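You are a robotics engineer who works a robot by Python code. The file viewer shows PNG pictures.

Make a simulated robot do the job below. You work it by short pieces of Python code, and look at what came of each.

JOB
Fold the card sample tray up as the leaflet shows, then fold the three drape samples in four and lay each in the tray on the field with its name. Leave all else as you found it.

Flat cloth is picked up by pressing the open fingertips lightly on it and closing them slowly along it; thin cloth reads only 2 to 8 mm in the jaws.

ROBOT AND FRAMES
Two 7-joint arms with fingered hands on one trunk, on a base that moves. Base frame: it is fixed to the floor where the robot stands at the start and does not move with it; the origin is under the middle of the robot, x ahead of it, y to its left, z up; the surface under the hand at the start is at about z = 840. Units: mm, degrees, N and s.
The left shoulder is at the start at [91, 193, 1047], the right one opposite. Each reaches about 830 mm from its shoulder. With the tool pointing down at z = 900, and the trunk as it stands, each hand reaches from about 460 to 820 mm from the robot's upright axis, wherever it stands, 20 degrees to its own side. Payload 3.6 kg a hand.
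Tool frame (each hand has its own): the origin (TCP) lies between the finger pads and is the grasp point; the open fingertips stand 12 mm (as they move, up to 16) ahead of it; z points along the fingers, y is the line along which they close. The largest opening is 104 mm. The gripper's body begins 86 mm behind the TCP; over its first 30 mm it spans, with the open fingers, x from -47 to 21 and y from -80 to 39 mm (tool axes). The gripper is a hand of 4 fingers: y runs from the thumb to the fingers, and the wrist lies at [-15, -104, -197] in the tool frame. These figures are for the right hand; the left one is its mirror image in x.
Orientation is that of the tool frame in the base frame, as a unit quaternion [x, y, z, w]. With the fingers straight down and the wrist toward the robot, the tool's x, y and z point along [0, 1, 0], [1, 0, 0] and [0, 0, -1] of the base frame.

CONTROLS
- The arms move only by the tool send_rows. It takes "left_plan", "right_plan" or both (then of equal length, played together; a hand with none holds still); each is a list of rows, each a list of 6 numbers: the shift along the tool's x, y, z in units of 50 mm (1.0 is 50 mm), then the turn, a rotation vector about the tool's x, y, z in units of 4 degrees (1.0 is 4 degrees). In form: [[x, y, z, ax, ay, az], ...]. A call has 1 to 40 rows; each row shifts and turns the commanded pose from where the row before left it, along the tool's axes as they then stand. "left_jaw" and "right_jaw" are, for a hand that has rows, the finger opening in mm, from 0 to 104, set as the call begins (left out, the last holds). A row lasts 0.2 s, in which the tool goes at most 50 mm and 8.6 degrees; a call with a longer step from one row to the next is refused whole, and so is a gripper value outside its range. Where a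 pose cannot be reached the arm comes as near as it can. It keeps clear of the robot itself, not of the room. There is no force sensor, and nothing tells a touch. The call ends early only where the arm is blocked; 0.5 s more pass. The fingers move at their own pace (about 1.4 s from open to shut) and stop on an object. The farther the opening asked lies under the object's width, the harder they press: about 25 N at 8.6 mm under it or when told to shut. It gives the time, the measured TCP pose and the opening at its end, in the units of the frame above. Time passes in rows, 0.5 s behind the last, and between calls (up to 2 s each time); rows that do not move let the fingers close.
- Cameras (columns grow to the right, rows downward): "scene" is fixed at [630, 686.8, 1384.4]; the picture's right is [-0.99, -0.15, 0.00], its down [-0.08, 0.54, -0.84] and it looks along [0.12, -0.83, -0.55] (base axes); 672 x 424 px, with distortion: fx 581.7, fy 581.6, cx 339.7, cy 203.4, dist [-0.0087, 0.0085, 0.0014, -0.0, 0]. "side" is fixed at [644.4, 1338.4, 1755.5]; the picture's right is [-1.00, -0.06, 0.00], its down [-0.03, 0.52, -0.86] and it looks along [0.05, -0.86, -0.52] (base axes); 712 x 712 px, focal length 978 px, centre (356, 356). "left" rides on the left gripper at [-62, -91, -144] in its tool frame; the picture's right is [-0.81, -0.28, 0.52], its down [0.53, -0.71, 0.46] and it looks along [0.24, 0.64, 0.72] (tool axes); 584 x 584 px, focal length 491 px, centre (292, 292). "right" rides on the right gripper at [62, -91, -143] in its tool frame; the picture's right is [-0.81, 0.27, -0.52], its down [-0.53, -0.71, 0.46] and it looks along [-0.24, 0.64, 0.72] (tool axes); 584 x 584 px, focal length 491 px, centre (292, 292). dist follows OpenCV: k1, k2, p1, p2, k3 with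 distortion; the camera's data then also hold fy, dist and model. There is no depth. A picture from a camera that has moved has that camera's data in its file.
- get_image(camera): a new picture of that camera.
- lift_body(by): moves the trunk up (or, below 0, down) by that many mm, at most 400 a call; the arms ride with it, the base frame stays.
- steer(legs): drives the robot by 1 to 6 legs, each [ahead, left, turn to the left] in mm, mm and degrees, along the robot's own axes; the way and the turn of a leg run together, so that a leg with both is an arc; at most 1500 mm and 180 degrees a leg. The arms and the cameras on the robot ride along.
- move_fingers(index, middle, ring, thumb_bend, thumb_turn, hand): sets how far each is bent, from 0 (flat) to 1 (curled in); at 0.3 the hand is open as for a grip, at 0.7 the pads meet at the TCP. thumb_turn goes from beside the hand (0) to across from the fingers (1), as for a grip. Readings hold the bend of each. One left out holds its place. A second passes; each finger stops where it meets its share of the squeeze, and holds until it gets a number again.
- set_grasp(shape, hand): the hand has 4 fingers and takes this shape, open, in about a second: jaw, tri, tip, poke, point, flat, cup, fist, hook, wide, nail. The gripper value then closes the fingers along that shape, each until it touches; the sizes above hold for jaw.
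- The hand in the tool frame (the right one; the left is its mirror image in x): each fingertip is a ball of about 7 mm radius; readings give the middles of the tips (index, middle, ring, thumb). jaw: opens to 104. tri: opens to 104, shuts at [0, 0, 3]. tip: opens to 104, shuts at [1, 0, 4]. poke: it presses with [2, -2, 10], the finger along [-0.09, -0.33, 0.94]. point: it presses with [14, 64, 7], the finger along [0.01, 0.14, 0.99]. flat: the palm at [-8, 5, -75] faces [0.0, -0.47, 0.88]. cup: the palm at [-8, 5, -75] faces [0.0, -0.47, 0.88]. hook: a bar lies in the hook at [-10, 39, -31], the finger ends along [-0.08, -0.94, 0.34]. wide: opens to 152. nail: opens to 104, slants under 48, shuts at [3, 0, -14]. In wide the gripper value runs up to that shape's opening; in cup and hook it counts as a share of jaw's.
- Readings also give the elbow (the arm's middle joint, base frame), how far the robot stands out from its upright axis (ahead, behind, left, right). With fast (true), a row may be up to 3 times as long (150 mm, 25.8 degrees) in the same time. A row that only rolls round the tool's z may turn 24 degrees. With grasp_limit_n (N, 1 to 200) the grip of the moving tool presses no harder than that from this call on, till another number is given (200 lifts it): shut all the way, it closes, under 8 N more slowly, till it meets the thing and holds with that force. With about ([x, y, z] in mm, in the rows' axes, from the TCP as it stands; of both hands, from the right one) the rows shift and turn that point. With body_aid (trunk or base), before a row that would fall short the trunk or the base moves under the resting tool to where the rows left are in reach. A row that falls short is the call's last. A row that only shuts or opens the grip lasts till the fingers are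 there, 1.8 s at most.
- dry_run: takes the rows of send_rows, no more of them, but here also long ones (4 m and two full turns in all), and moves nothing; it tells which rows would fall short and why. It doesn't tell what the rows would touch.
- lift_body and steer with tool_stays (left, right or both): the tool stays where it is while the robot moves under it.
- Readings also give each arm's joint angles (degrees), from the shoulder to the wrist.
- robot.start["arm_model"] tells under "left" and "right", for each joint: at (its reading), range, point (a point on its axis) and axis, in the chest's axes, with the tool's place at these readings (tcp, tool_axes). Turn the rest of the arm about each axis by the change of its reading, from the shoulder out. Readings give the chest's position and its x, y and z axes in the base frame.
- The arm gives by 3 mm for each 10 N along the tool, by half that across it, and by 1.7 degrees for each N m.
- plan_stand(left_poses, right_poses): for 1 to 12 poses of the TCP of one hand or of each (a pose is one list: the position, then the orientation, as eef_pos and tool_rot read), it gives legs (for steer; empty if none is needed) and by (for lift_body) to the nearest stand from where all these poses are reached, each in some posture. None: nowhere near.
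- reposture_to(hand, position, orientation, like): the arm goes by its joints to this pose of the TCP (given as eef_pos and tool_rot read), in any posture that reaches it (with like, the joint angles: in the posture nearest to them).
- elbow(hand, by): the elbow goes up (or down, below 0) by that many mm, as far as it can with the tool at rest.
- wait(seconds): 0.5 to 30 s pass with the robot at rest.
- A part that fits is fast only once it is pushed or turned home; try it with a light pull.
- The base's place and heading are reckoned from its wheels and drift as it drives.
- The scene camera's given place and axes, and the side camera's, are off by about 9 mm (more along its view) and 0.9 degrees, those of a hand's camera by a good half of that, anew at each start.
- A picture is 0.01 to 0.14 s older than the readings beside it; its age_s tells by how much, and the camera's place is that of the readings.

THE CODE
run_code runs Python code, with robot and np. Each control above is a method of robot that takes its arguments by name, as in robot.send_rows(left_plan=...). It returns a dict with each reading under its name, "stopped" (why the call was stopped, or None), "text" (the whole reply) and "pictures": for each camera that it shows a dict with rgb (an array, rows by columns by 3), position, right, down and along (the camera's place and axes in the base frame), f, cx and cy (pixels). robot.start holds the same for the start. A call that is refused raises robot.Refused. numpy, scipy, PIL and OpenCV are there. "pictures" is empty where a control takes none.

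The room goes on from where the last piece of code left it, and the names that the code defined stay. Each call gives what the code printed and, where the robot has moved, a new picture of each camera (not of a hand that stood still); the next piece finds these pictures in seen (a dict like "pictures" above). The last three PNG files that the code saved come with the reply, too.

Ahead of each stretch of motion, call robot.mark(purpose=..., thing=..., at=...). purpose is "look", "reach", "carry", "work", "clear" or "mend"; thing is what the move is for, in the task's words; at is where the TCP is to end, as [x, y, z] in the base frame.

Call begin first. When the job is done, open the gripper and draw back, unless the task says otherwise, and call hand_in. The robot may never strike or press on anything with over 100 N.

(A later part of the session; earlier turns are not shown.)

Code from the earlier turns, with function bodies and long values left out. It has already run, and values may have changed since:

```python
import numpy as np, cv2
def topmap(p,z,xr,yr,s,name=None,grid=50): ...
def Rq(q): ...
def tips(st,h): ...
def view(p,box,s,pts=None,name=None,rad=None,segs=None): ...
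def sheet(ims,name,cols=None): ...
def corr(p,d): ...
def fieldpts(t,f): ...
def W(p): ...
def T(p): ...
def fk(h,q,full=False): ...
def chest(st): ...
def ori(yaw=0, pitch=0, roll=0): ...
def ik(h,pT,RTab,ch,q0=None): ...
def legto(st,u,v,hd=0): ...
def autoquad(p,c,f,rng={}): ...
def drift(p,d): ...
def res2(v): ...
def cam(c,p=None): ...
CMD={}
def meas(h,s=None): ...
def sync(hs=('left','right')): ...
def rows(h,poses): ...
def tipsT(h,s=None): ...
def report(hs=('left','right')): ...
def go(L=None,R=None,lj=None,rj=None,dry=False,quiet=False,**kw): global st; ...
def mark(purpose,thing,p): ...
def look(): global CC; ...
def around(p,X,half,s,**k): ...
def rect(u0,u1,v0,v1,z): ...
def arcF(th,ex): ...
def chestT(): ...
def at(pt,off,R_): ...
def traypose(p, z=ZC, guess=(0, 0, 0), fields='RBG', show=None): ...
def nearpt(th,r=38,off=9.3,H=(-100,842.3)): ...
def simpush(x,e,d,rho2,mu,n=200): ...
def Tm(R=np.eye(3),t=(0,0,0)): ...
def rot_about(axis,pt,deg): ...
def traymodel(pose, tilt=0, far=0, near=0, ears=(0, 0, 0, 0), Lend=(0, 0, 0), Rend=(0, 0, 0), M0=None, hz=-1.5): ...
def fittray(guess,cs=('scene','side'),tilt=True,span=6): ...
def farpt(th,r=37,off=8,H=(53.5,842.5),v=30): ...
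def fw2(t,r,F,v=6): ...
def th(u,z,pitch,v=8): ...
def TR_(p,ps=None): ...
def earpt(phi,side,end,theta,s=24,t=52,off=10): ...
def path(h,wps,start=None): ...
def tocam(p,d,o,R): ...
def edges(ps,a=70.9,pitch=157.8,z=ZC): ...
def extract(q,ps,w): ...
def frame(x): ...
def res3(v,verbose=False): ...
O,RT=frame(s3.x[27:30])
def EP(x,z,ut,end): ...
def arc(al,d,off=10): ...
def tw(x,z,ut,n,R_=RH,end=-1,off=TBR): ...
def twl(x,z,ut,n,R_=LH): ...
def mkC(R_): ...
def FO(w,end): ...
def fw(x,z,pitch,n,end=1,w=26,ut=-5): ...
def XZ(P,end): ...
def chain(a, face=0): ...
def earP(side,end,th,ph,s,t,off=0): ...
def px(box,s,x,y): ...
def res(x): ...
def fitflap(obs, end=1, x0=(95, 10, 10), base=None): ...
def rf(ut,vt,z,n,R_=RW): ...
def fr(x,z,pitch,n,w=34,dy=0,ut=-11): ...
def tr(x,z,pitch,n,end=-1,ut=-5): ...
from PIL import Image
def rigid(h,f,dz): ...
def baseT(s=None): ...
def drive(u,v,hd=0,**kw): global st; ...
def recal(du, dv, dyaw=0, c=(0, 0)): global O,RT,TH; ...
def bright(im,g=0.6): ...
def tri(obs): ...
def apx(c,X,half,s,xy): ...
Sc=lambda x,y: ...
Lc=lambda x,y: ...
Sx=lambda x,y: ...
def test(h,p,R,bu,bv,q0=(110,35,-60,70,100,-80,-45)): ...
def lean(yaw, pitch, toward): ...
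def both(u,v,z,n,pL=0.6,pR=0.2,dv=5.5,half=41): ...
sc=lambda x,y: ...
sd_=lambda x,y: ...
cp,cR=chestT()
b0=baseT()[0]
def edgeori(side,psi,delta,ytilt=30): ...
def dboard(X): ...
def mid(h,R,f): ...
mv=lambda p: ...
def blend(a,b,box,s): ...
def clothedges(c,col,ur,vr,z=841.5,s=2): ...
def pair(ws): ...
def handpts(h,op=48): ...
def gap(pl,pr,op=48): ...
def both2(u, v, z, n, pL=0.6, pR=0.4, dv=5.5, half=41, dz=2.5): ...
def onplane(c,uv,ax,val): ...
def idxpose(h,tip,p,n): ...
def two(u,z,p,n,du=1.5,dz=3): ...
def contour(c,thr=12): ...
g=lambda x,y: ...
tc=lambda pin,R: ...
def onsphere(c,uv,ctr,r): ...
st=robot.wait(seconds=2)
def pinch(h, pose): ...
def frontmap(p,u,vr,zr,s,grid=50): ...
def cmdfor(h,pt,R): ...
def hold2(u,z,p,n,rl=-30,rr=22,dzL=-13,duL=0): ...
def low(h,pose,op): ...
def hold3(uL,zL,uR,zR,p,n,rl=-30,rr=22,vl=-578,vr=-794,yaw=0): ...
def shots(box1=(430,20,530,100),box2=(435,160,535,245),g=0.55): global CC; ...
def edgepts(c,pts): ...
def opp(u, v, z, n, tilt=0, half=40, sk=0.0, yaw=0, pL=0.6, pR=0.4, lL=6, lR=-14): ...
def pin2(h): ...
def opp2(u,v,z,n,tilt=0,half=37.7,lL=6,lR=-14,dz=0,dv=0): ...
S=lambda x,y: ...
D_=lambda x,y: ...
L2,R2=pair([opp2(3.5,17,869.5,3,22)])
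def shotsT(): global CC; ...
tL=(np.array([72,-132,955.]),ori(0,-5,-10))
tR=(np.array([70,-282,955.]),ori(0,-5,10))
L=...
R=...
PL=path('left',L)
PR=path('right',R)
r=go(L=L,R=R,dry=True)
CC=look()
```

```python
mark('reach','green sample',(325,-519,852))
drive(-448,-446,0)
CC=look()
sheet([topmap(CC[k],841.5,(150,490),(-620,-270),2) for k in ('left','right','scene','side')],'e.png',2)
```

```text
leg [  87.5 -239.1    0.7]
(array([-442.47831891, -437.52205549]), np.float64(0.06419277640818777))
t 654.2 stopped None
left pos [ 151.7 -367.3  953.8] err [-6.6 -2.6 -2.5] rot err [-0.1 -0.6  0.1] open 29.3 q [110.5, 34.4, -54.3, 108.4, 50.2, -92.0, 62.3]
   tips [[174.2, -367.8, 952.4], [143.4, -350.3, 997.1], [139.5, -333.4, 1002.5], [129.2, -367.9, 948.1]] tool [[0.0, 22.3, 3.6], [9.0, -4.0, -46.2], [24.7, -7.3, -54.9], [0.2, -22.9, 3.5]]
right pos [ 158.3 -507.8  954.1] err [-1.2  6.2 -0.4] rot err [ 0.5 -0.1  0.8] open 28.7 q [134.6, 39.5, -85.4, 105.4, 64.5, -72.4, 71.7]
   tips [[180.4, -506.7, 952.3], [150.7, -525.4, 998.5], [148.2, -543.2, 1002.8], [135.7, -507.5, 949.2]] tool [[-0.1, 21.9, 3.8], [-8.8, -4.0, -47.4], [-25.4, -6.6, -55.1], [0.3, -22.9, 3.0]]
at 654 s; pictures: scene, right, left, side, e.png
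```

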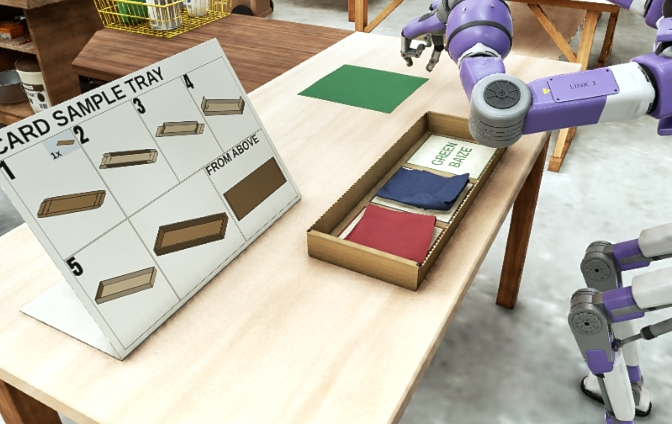

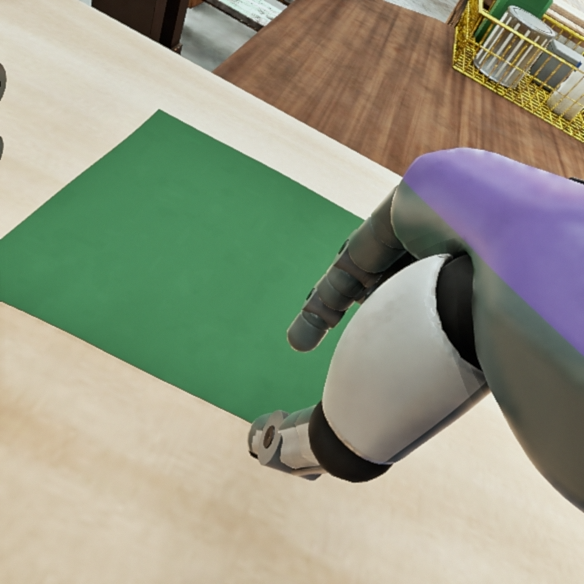

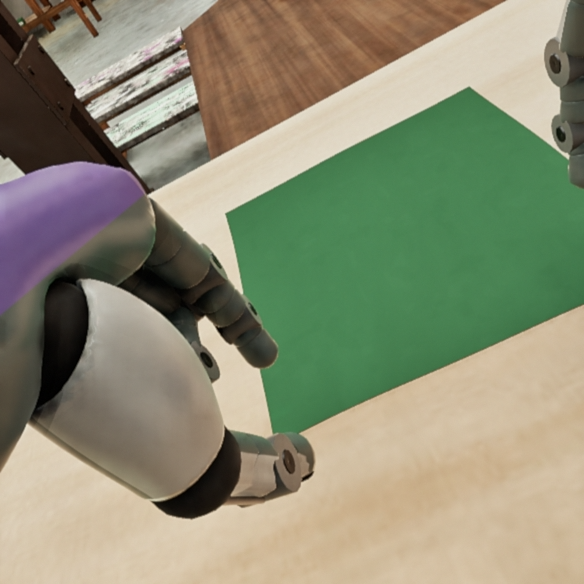

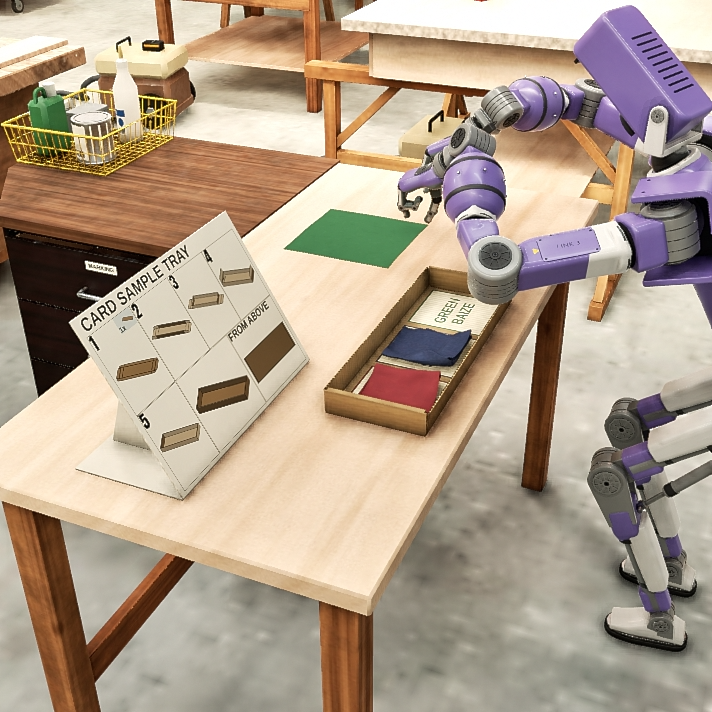

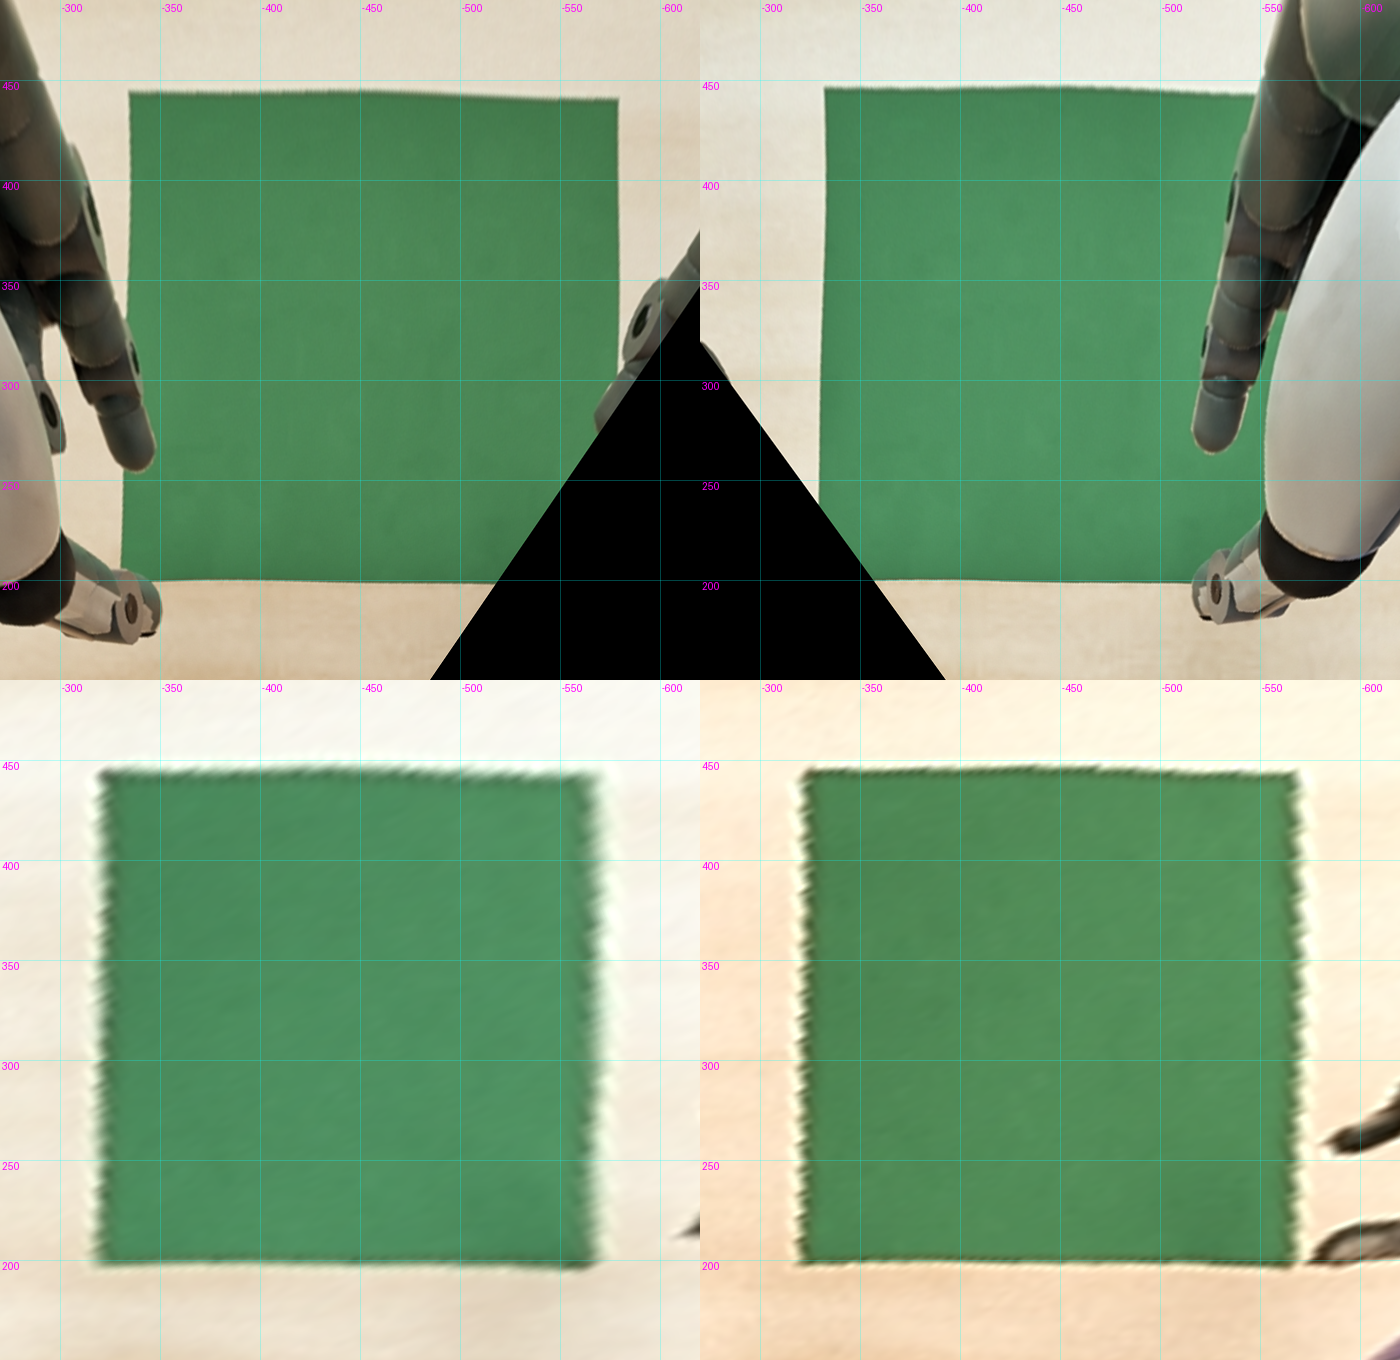

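```python
recal(0.5,-11); print(baseT())
print(T(st['left_elbow']),T(st['right_elbow']),T(st['chest position']),st['trunk travel left (down, up)'], cp, b0)
```

```text
(array([-442.97831891, -426.52205549]), np.float64(0.06419277640818777))
[-91.41967516 -81.47027677 996.3       ] [-103.11852436 -797.96896967 1089.        ] [-372.21428585 -430.80476778 1059.1       ] [-276.0, 261.0] [-444.90777736  248.44400739 1060.6       ] [-518.00063568  249.72231169]
at 654 s; pictures: none, as the robot has not moved
```

```python
def chest(): return T(st['chest position']), RT.T@np.array(st['chest axes']).T
def armpts(h,q):
    c,cr=chest(); p,R,pts=fk(h,np.array(q,float),True); return [(c+cr@x).round(0) for x in pts], (c+cr@p).round(0)
print(armpts('left',st['left_joint angles']),meas('left')[0])
q=np.array(st['left_joint angles'],float)
for (u,z,p,rl) in ((325,852,0.6,-10),(260,980,-15,-10),(200,950,-22,-10),(130,900,-30,-10),(95,878,-35,-10),(95,878,-28,-10),(95,878,-35,0),(125,878,-35,-5)):
    q,e,m=ik('left',np.array([u,-369,z]),ori(0,p,rl),chest(),q); P,_=armpts('left',q); print(u,p,rl,q.round(0),'elbow',P[3],'wrist',P[5],P[6])
```

```text
([array([-356., -306., 1048.]), array([-356., -238., 1048.]), array([-281., -185., 1028.]), array([-89., -82., 994.]), array([ -33., -148., 1038.]), array([  28., -307., 1133.]), array([  65., -315., 1093.])], array([ 151., -356.,  953.])) [ 151.19701825 -356.31579716  953.8       ]
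325 0.6 -10 [117.   9. -65.  40.  57. -62.  32.] elbow [ -45. -213. 1014.] wrist [ 223. -320. 1045.] [ 255. -328. 1001.]
260 -15 -10 [119.  27. -63.  85.  46. -74.  55.] elbow [ -67. -118. 1029.] wrist [ 109. -320. 1138.] [ 153. -328. 1105.]
200 -22 -10 [114.  37. -67. 109.  35. -75.  70.] elbow [ -93.  -73. 1004.] wrist [  31. -320. 1089.] [  78. -328. 1061.]
130 -30 -10 [ 97.  42. -65. 129.  13. -80.  77.] elbow [-130.  -50.  939.] wrist [ -56. -320. 1014.] [  -6. -328.  993.]
95 -35 -10 [ 75.  38. -53. 136.  -3. -82.  67.] elbow [-175.  -66.  858.] wrist [-101. -320.  975.] [ -49. -328.  959.]
95 -28 -10 [ 89.  41. -61. 135.  10. -85.  75.] elbow [-146.  -51.  909.] wrist [ -87. -320.  998.] [ -38. -328.  976.]
95 -35 0 [ 74.  28. -52. 135. -11. -93.  56.] elbow [-164. -110.  836.] wrist [-104. -354.  980.] [ -51. -354.  963.]
125 -35 -5 [ 66.  23. -40. 130.  -8. -82.  48.] elbow [-185. -131.  808.] wrist [ -73. -337.  978.] [ -20. -341.  961.]
at 654 s; pictures: none, as the robot has not moved
```

```python
vL,vR=-369.,-519.
BL=np.array([-5.,-3,-2.3]); BR=np.array([-1.2,5,0.3])
def par(u,z,p,n,rl=-10,rr=10,dv=0):
    RL=ori(0,p,rl);RR=ori(0,p,rr)
    return (np.array([u,vL-dv,z])-BL,RL,n),(np.array([u,vR+dv,z])-BR,RR,n)
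L,R=pair([par(265,925,-2,5),par(316,882,0.2,4),par(320,865,0.4,3)])
r=go(L=L,R=R,dry=True)
def shotsG(g=0.7):
    global CC
    CC=look()
    sheet([bright(view(CC['scene'],(290,10,490,130),4.4),g),bright(view(CC['side'],(280,150,500,285),4),g)],'e.png')
    sheet([bright(Image.fromarray(CC[k]['rgb']).resize((876,876),Image.LANCZOS),g) for k in('left','right')],'g.png')
if 'every row' in r['text']:
    mark('reach','green sample',(320,vR,852))
    go(L=L,R=R,lj=50,rj=50)
    shotsG()
    sheet([topmap(CC[k],841.5,(150,490),(-620,-270),2) for k in ('left','right')],'h.png',2)
```

```text
left rows 12 max step [27.   0.6]
right rows 12 max step [26.2  0.6]
every row is in reach
left fingertips at the last pose, as now bent (base frame): [[818.0, -641.0, 862.0], [800.0, -615.0, 910.0], [803.0, -598.0, 916.0], [776.0, -625.0, 863.0]]
right fingertips at the last pose, as now bent (base frame): [[769.0, -778.0, 862.0], [739.0, -787.0, 911.0], [730.0, -802.0, 916.0], [726.0, -763.0, 863.0]]
t 657.7 stopped None
left pos [ 319.4 -365.4  865. ] err [-5.6  0.6 -2.3] rot err [ 0.  -0.8  0.2] open 49.2 q [113.6, 10.7, -56.6, 46.3, 48.6, -66.1, 33.2]
   tips [[352.0, -365.5, 861.7], [315.0, -348.5, 908.9], [311.6, -331.5, 914.7], [285.4, -366.3, 862.1]] tool [[0.3, 32.6, 3.5], [9.0, -4.0, -46.2], [24.7, -7.3, -54.9], [-0.3, -34.0, 2.7]]
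right pos [ 321.8 -514.4  865.5] err [0.6 9.6 0.8] rot err [ 0.4 -0.3  0.9] open 47.7 q [123.4, 15.7, -82.9, 45.0, 73.3, -56.6, 34.3]
   tips [[354.2, -512.9, 861.6], [318.1, -531.6, 910.6], [315.8, -549.4, 915.2], [288.6, -514.2, 862.8]] tool [[0.3, 32.4, 4.0], [-8.8, -4.0, -47.4], [-25.4, -6.6, -55.1], [0.2, -33.2, 2.8]]
>> left joints allow a turn about the tool's z of: [30.0, -40.0]
>> right joints allow a turn about the tool's z of: [40.0, -30.0]
at 658 s; pictures: scene, right, left, side, e.png, g.png, h.png
```

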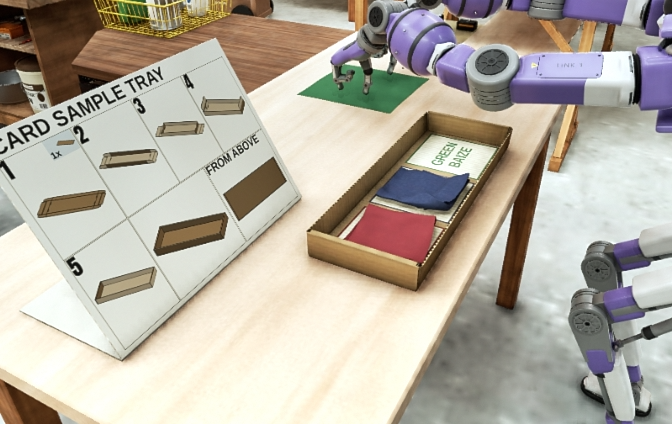

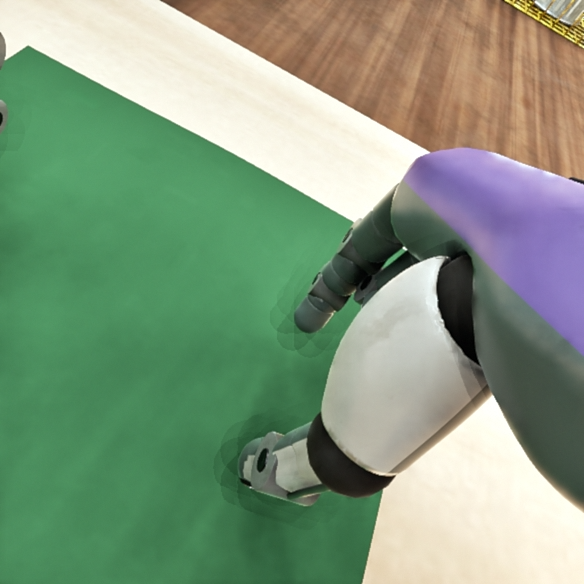

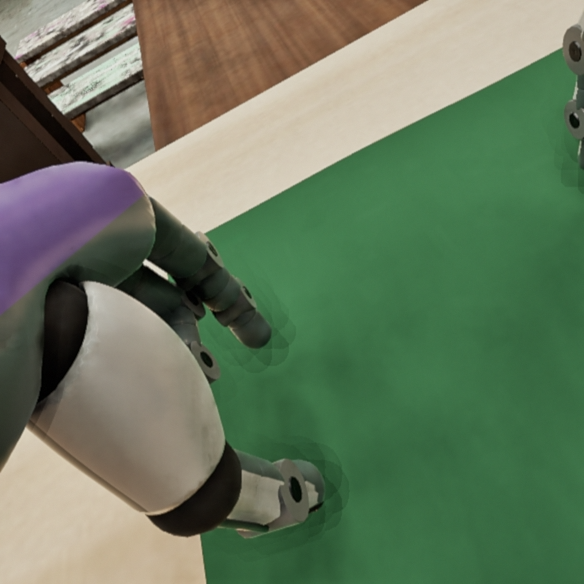

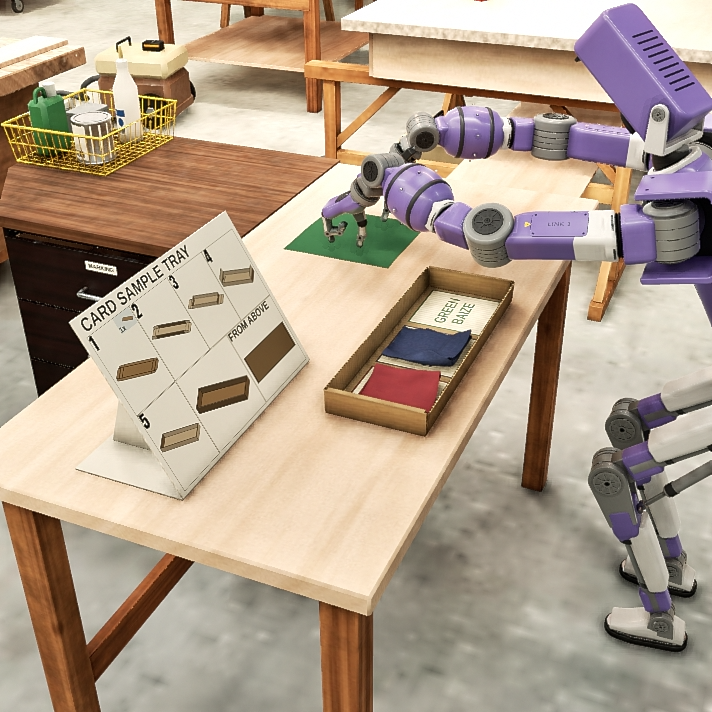

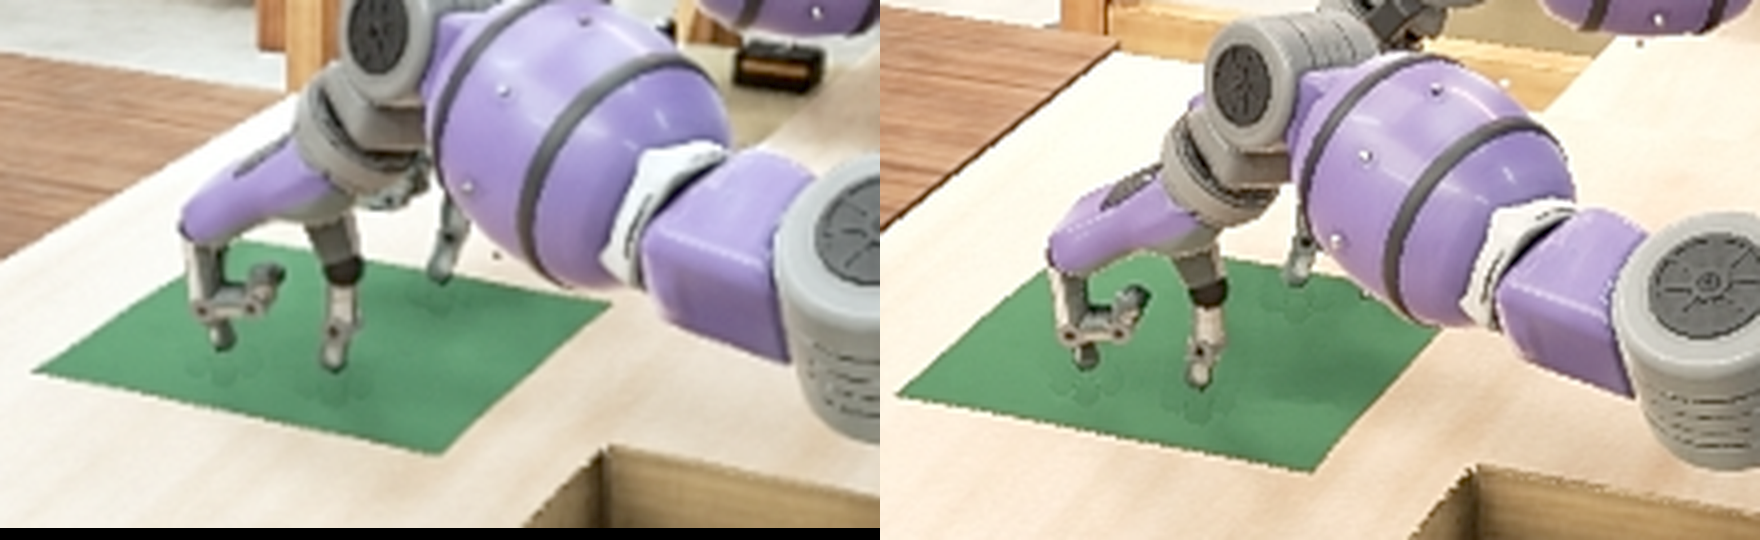

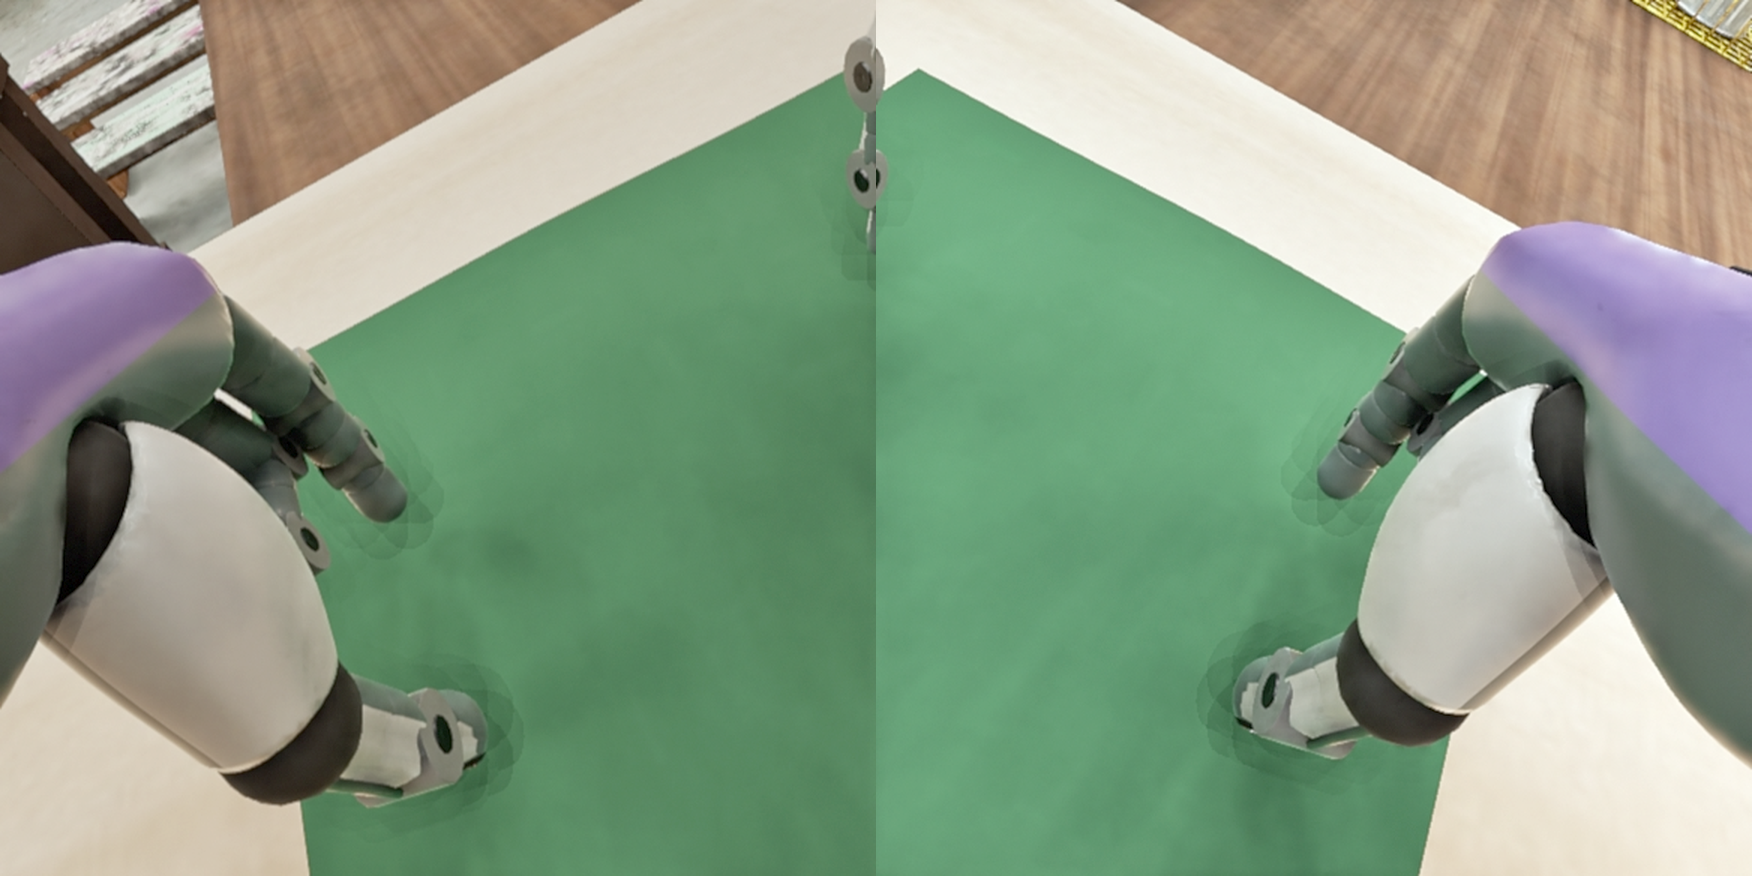

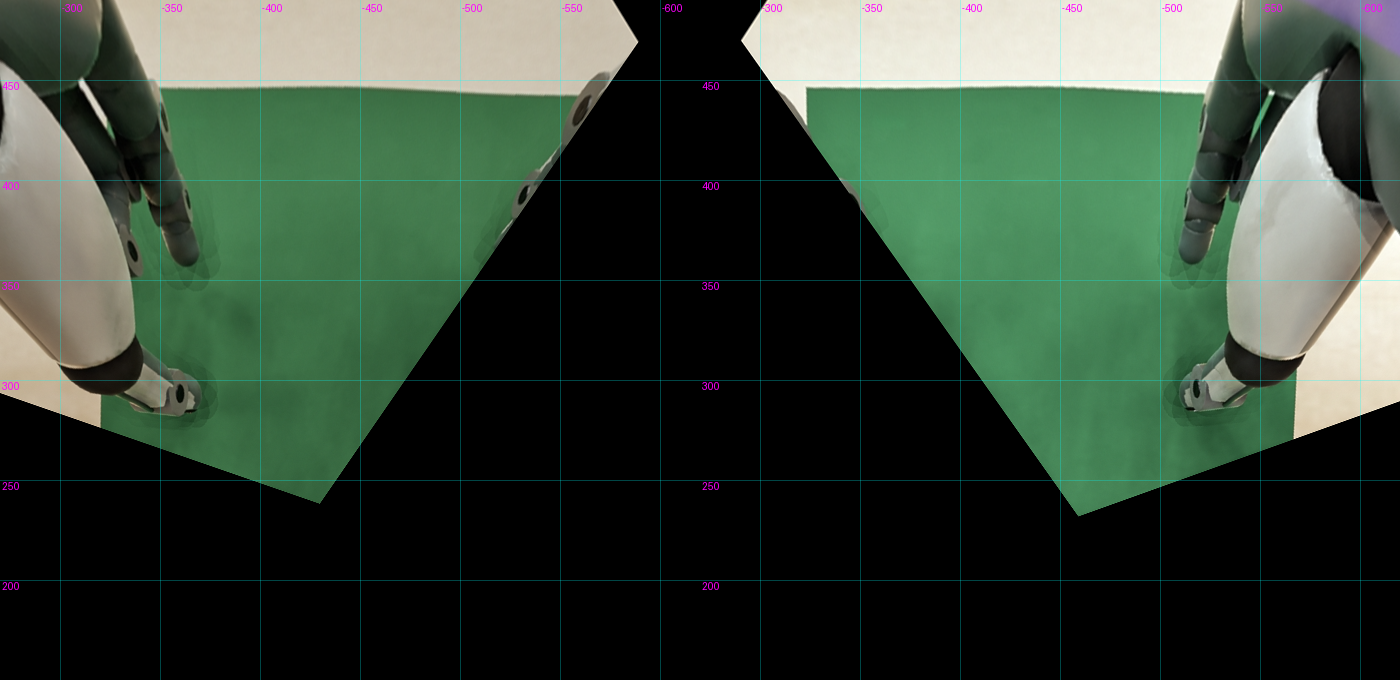

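```python
pl=CMD['left'][0]+[2,-3,0]; pr=CMD['right'][0]+[-2.6,-5,0]
L=[((pl[0],pl[1],852.2),ori(0,0.8,-10),4)]; R=[((pr[0],pr[1],849.2),ori(0,0.5,10),4)]
go(L=L,R=R)
```

```text
t 658.8 stopped None
left pos [ 320.4 -368.4  852.9] err [-6.6  0.6  0.7] rot err [-0.3 -1.   0.2] open 49.4 q [113.0, 9.4, -56.4, 43.5, 48.6, -64.4, 32.1]
   tips [[353.0, -368.6, 849.5], [316.2, -351.3, 896.7], [312.8, -334.3, 902.5], [286.4, -369.3, 850.2]] tool [[0.3, 32.6, 3.5], [9.0, -4.0, -46.2], [24.7, -7.3, -54.9], [-0.3, -34.0, 2.7]]
right pos [ 319.1 -518.8  852.5] err [ 0.5 10.2  3.3] rot err [ 0.4 -0.6  1. ] open 47.6 q [121.8, 16.9, -83.0, 46.5, 72.2, -55.3, 35.1]
   tips [[351.5, -517.2, 848.7], [315.4, -536.0, 897.5], [313.1, -553.8, 902.1], [285.9, -518.7, 849.7]] tool [[0.3, 32.4, 4.0], [-8.8, -4.0, -47.4], [-25.4, -6.6, -55.1], [0.2, -33.2, 2.8]]
>> left joints allow a turn about the tool's z of: [30.0, -30.0]
>> right joints allow a turn about the tool's z of: [40.0, -30.0]
at 659 s; pictures: scene, right, left, side
```

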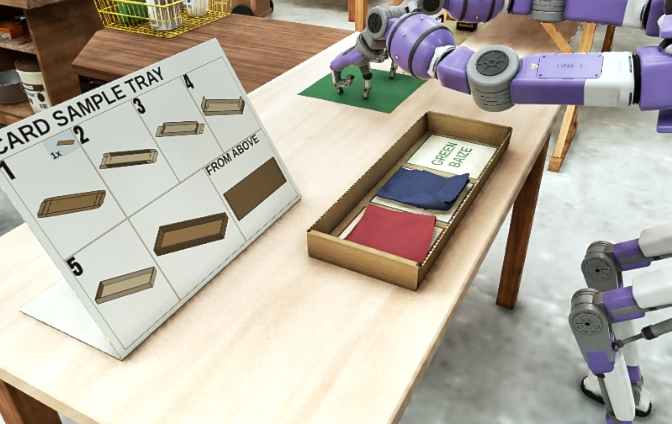

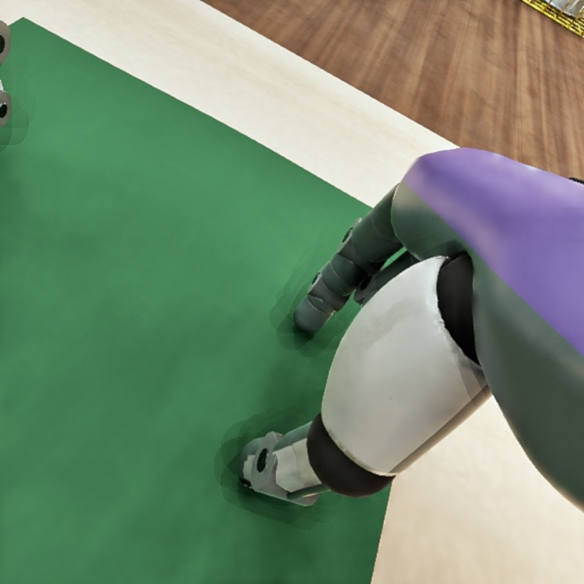

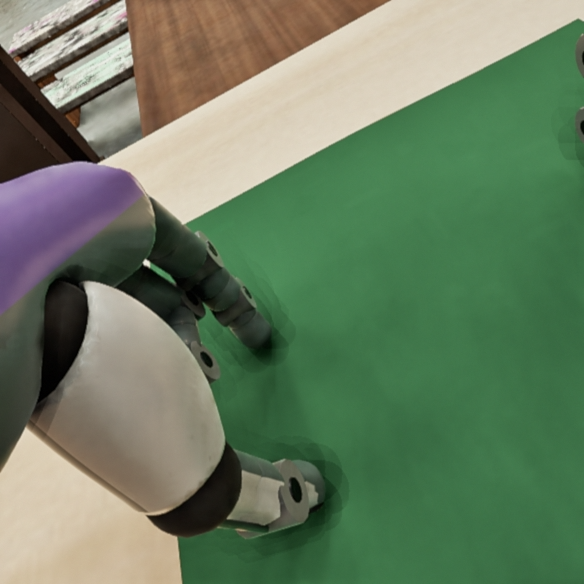

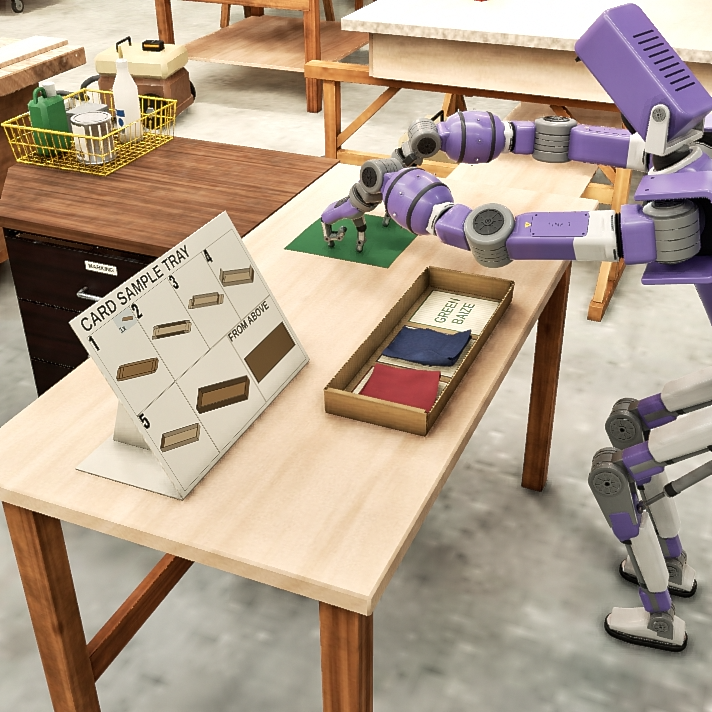

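```python
go(L=[(None,None,11)],R=[(None,None,11)],lj=0,rj=0,grasp_limit_n=7.9)
shotsG()
```

```text
t 661.5 stopped None
left pos [ 321.4 -369.9  853.4] err [-5.6 -0.9  1.2] rot err [-0.1 -0.8  0. ] open 0.2 q [113.2, 9.1, -56.5, 43.0, 48.6, -64.5, 31.8]
   tips [[322.9, -372.6, 850.1], [316.7, -351.9, 903.8], [315.0, -335.2, 908.2], [310.8, -369.5, 850.2]] tool [[-2.0, 1.5, 3.7], [9.0, -4.7, -52.8], [24.7, -6.4, -60.0], [1.0, -10.6, 3.1]]
right pos [ 316.4 -518.3  853.3] err [-2.2 10.7  4.1] rot err [ 0.4 -0.5  1. ] open 0.0 q [121.9, 16.9, -82.9, 46.7, 72.3, -55.5, 35.2]
   tips [[323.0, -515.7, 848.3], [312.9, -536.3, 901.2], [310.7, -553.7, 906.3], [306.6, -517.3, 849.2]] tool [[1.5, 6.7, 5.4], [-9.0, -3.8, -50.4], [-25.1, -6.3, -58.5], [0.4, -9.8, 4.2]]
>> left joints allow a turn about the tool's z of: [30.0, -30.0]
>> right joints allow a turn about the tool's z of: [40.0, -30.0]
at 662 s; pictures: scene, right, left, side, e.png, g.png
```

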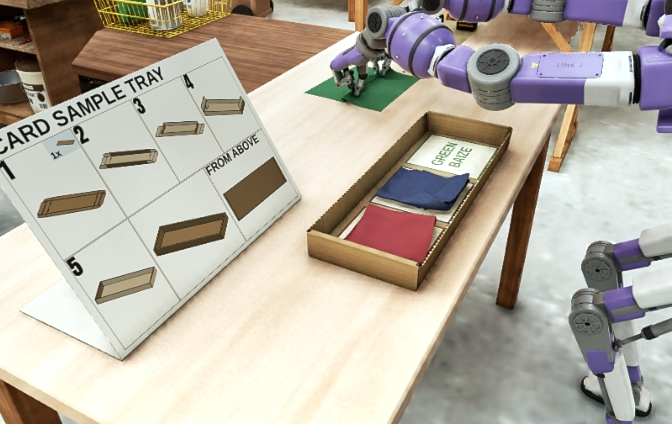

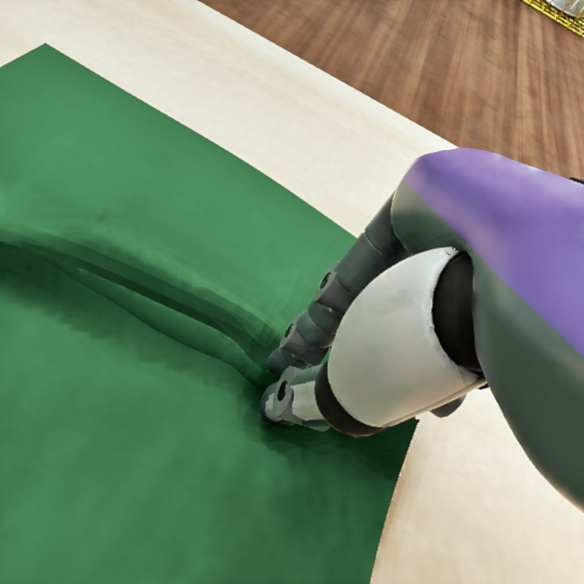

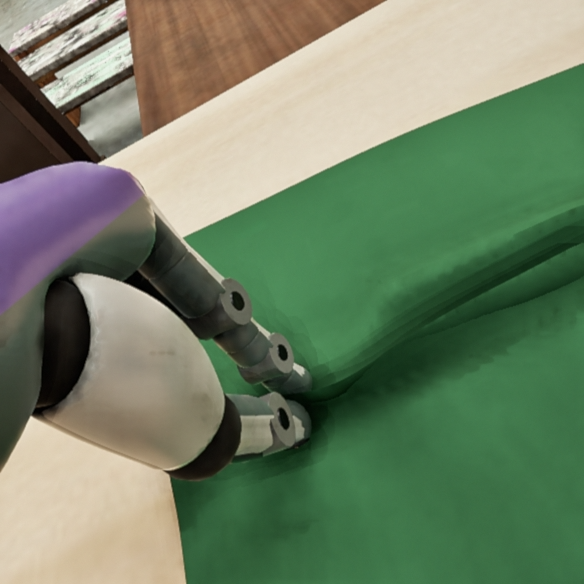

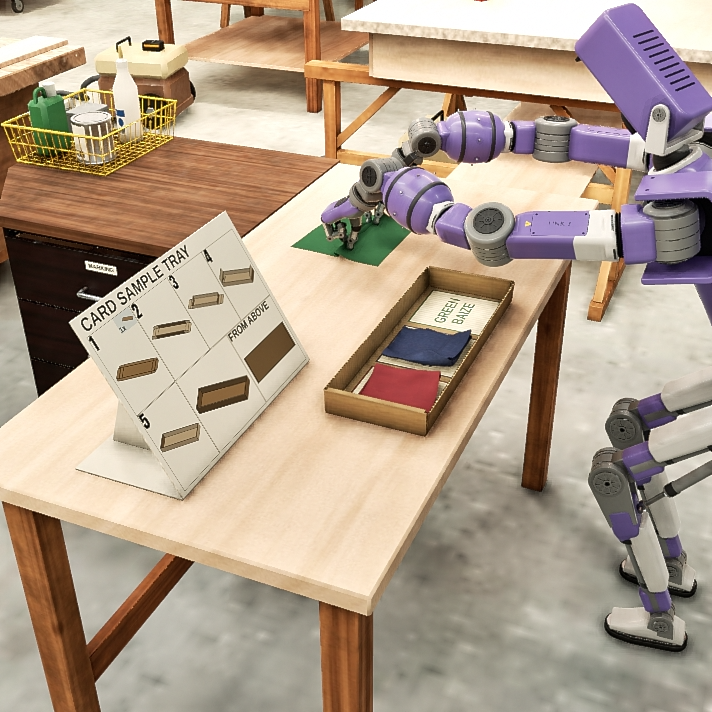

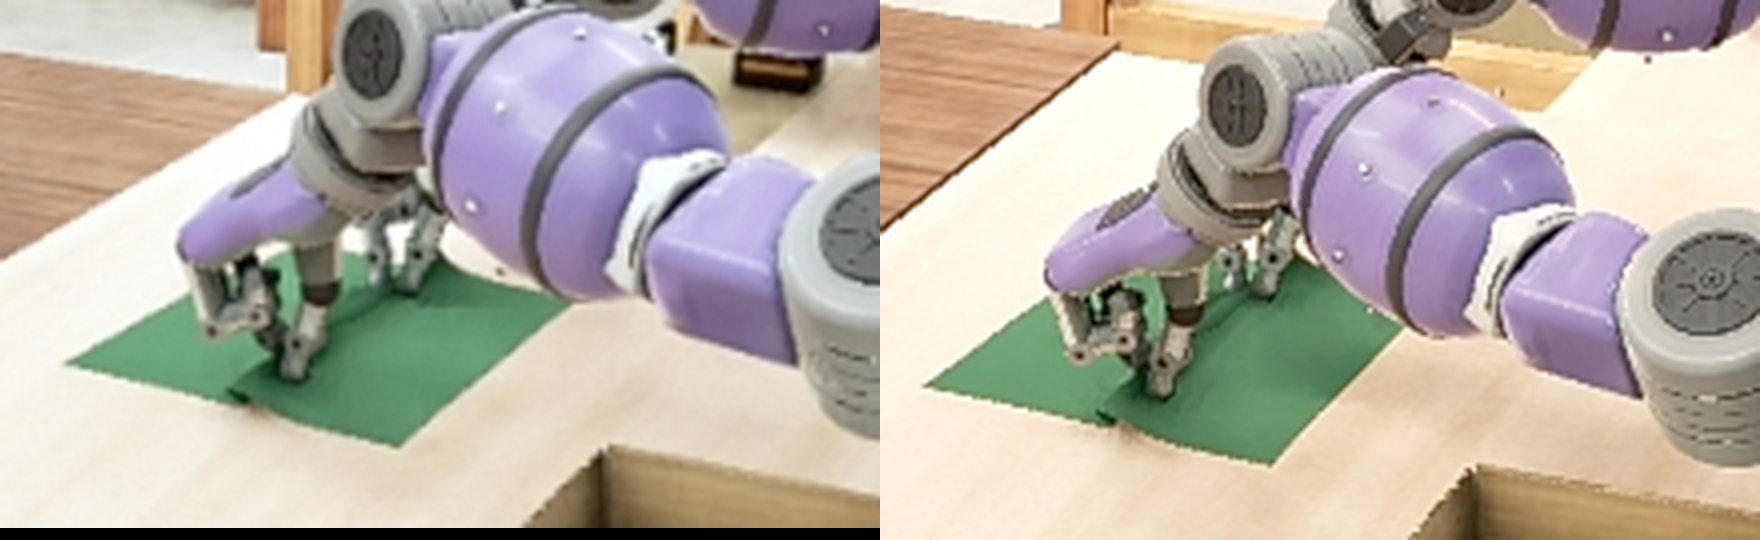

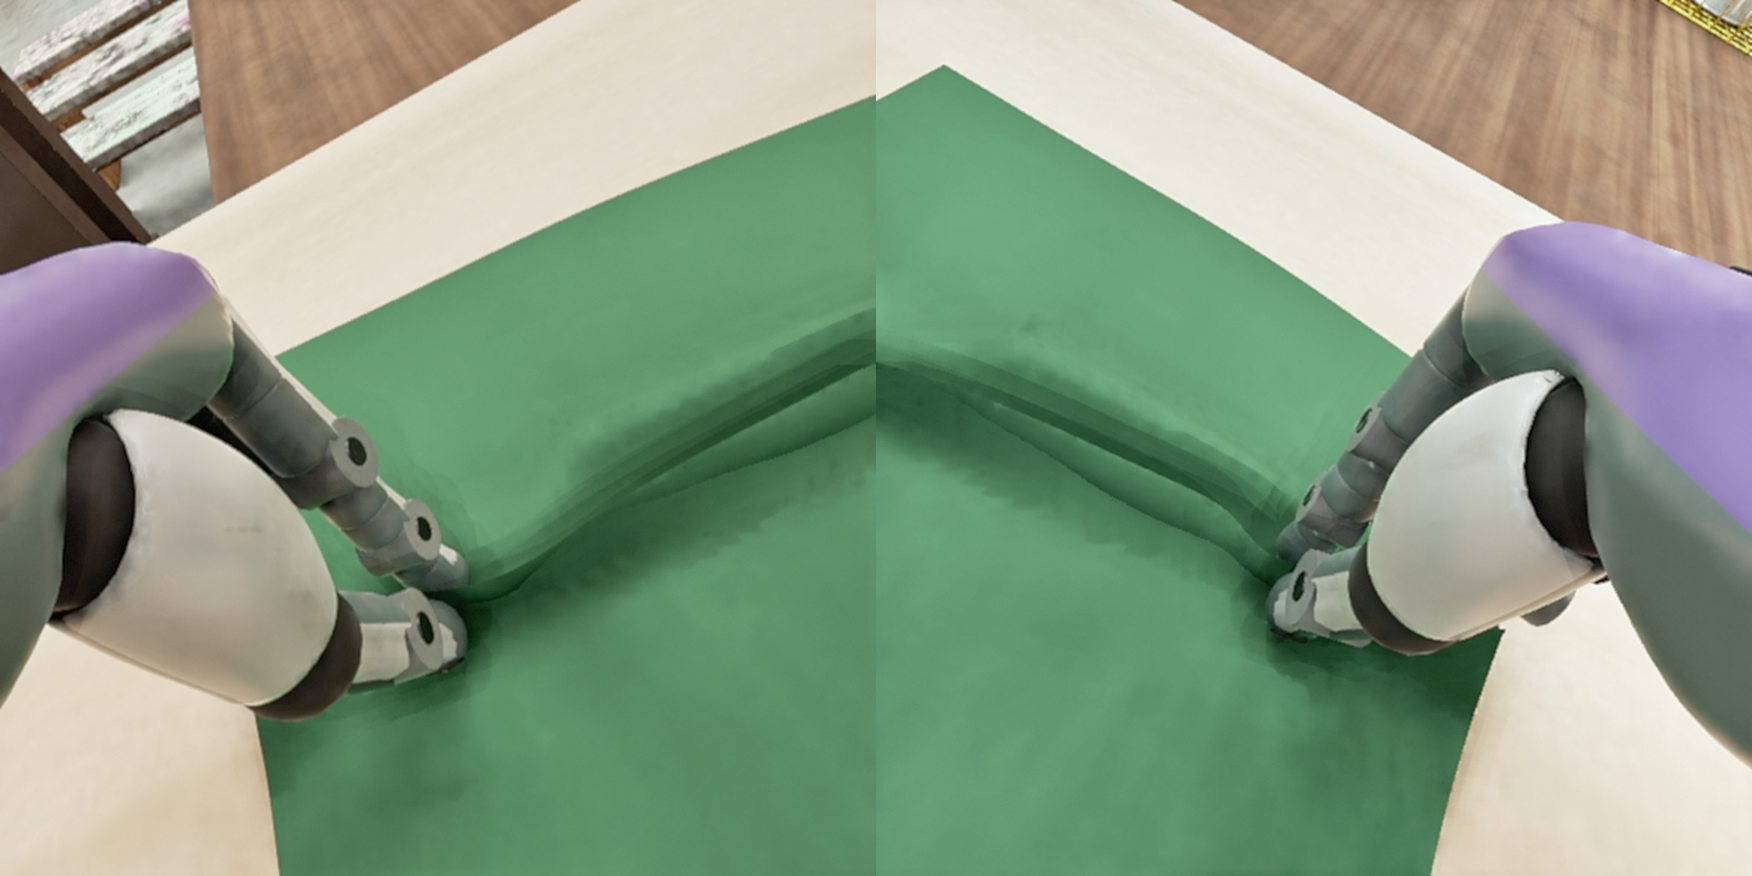

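```python
sheet([bright(view(CC['left'],(220,170,584,470),2.6),0.8),bright(view(CC['right'],(0,190,364,490),2.6),0.8)],'g.png')
sheet([bright(view(CC['scene'],(320,60,420,115),9),0.8),bright(view(CC['side'],(310,205,410,270),9),0.8)],'e.png')
sheet([topmap(CC[k],841.5,(180,460),(-600,-290),2.2) for k in ('left','right','scene','side')],'h.png',2)
```

```text
at 662 s; pictures: g.png, e.png, h.png
```

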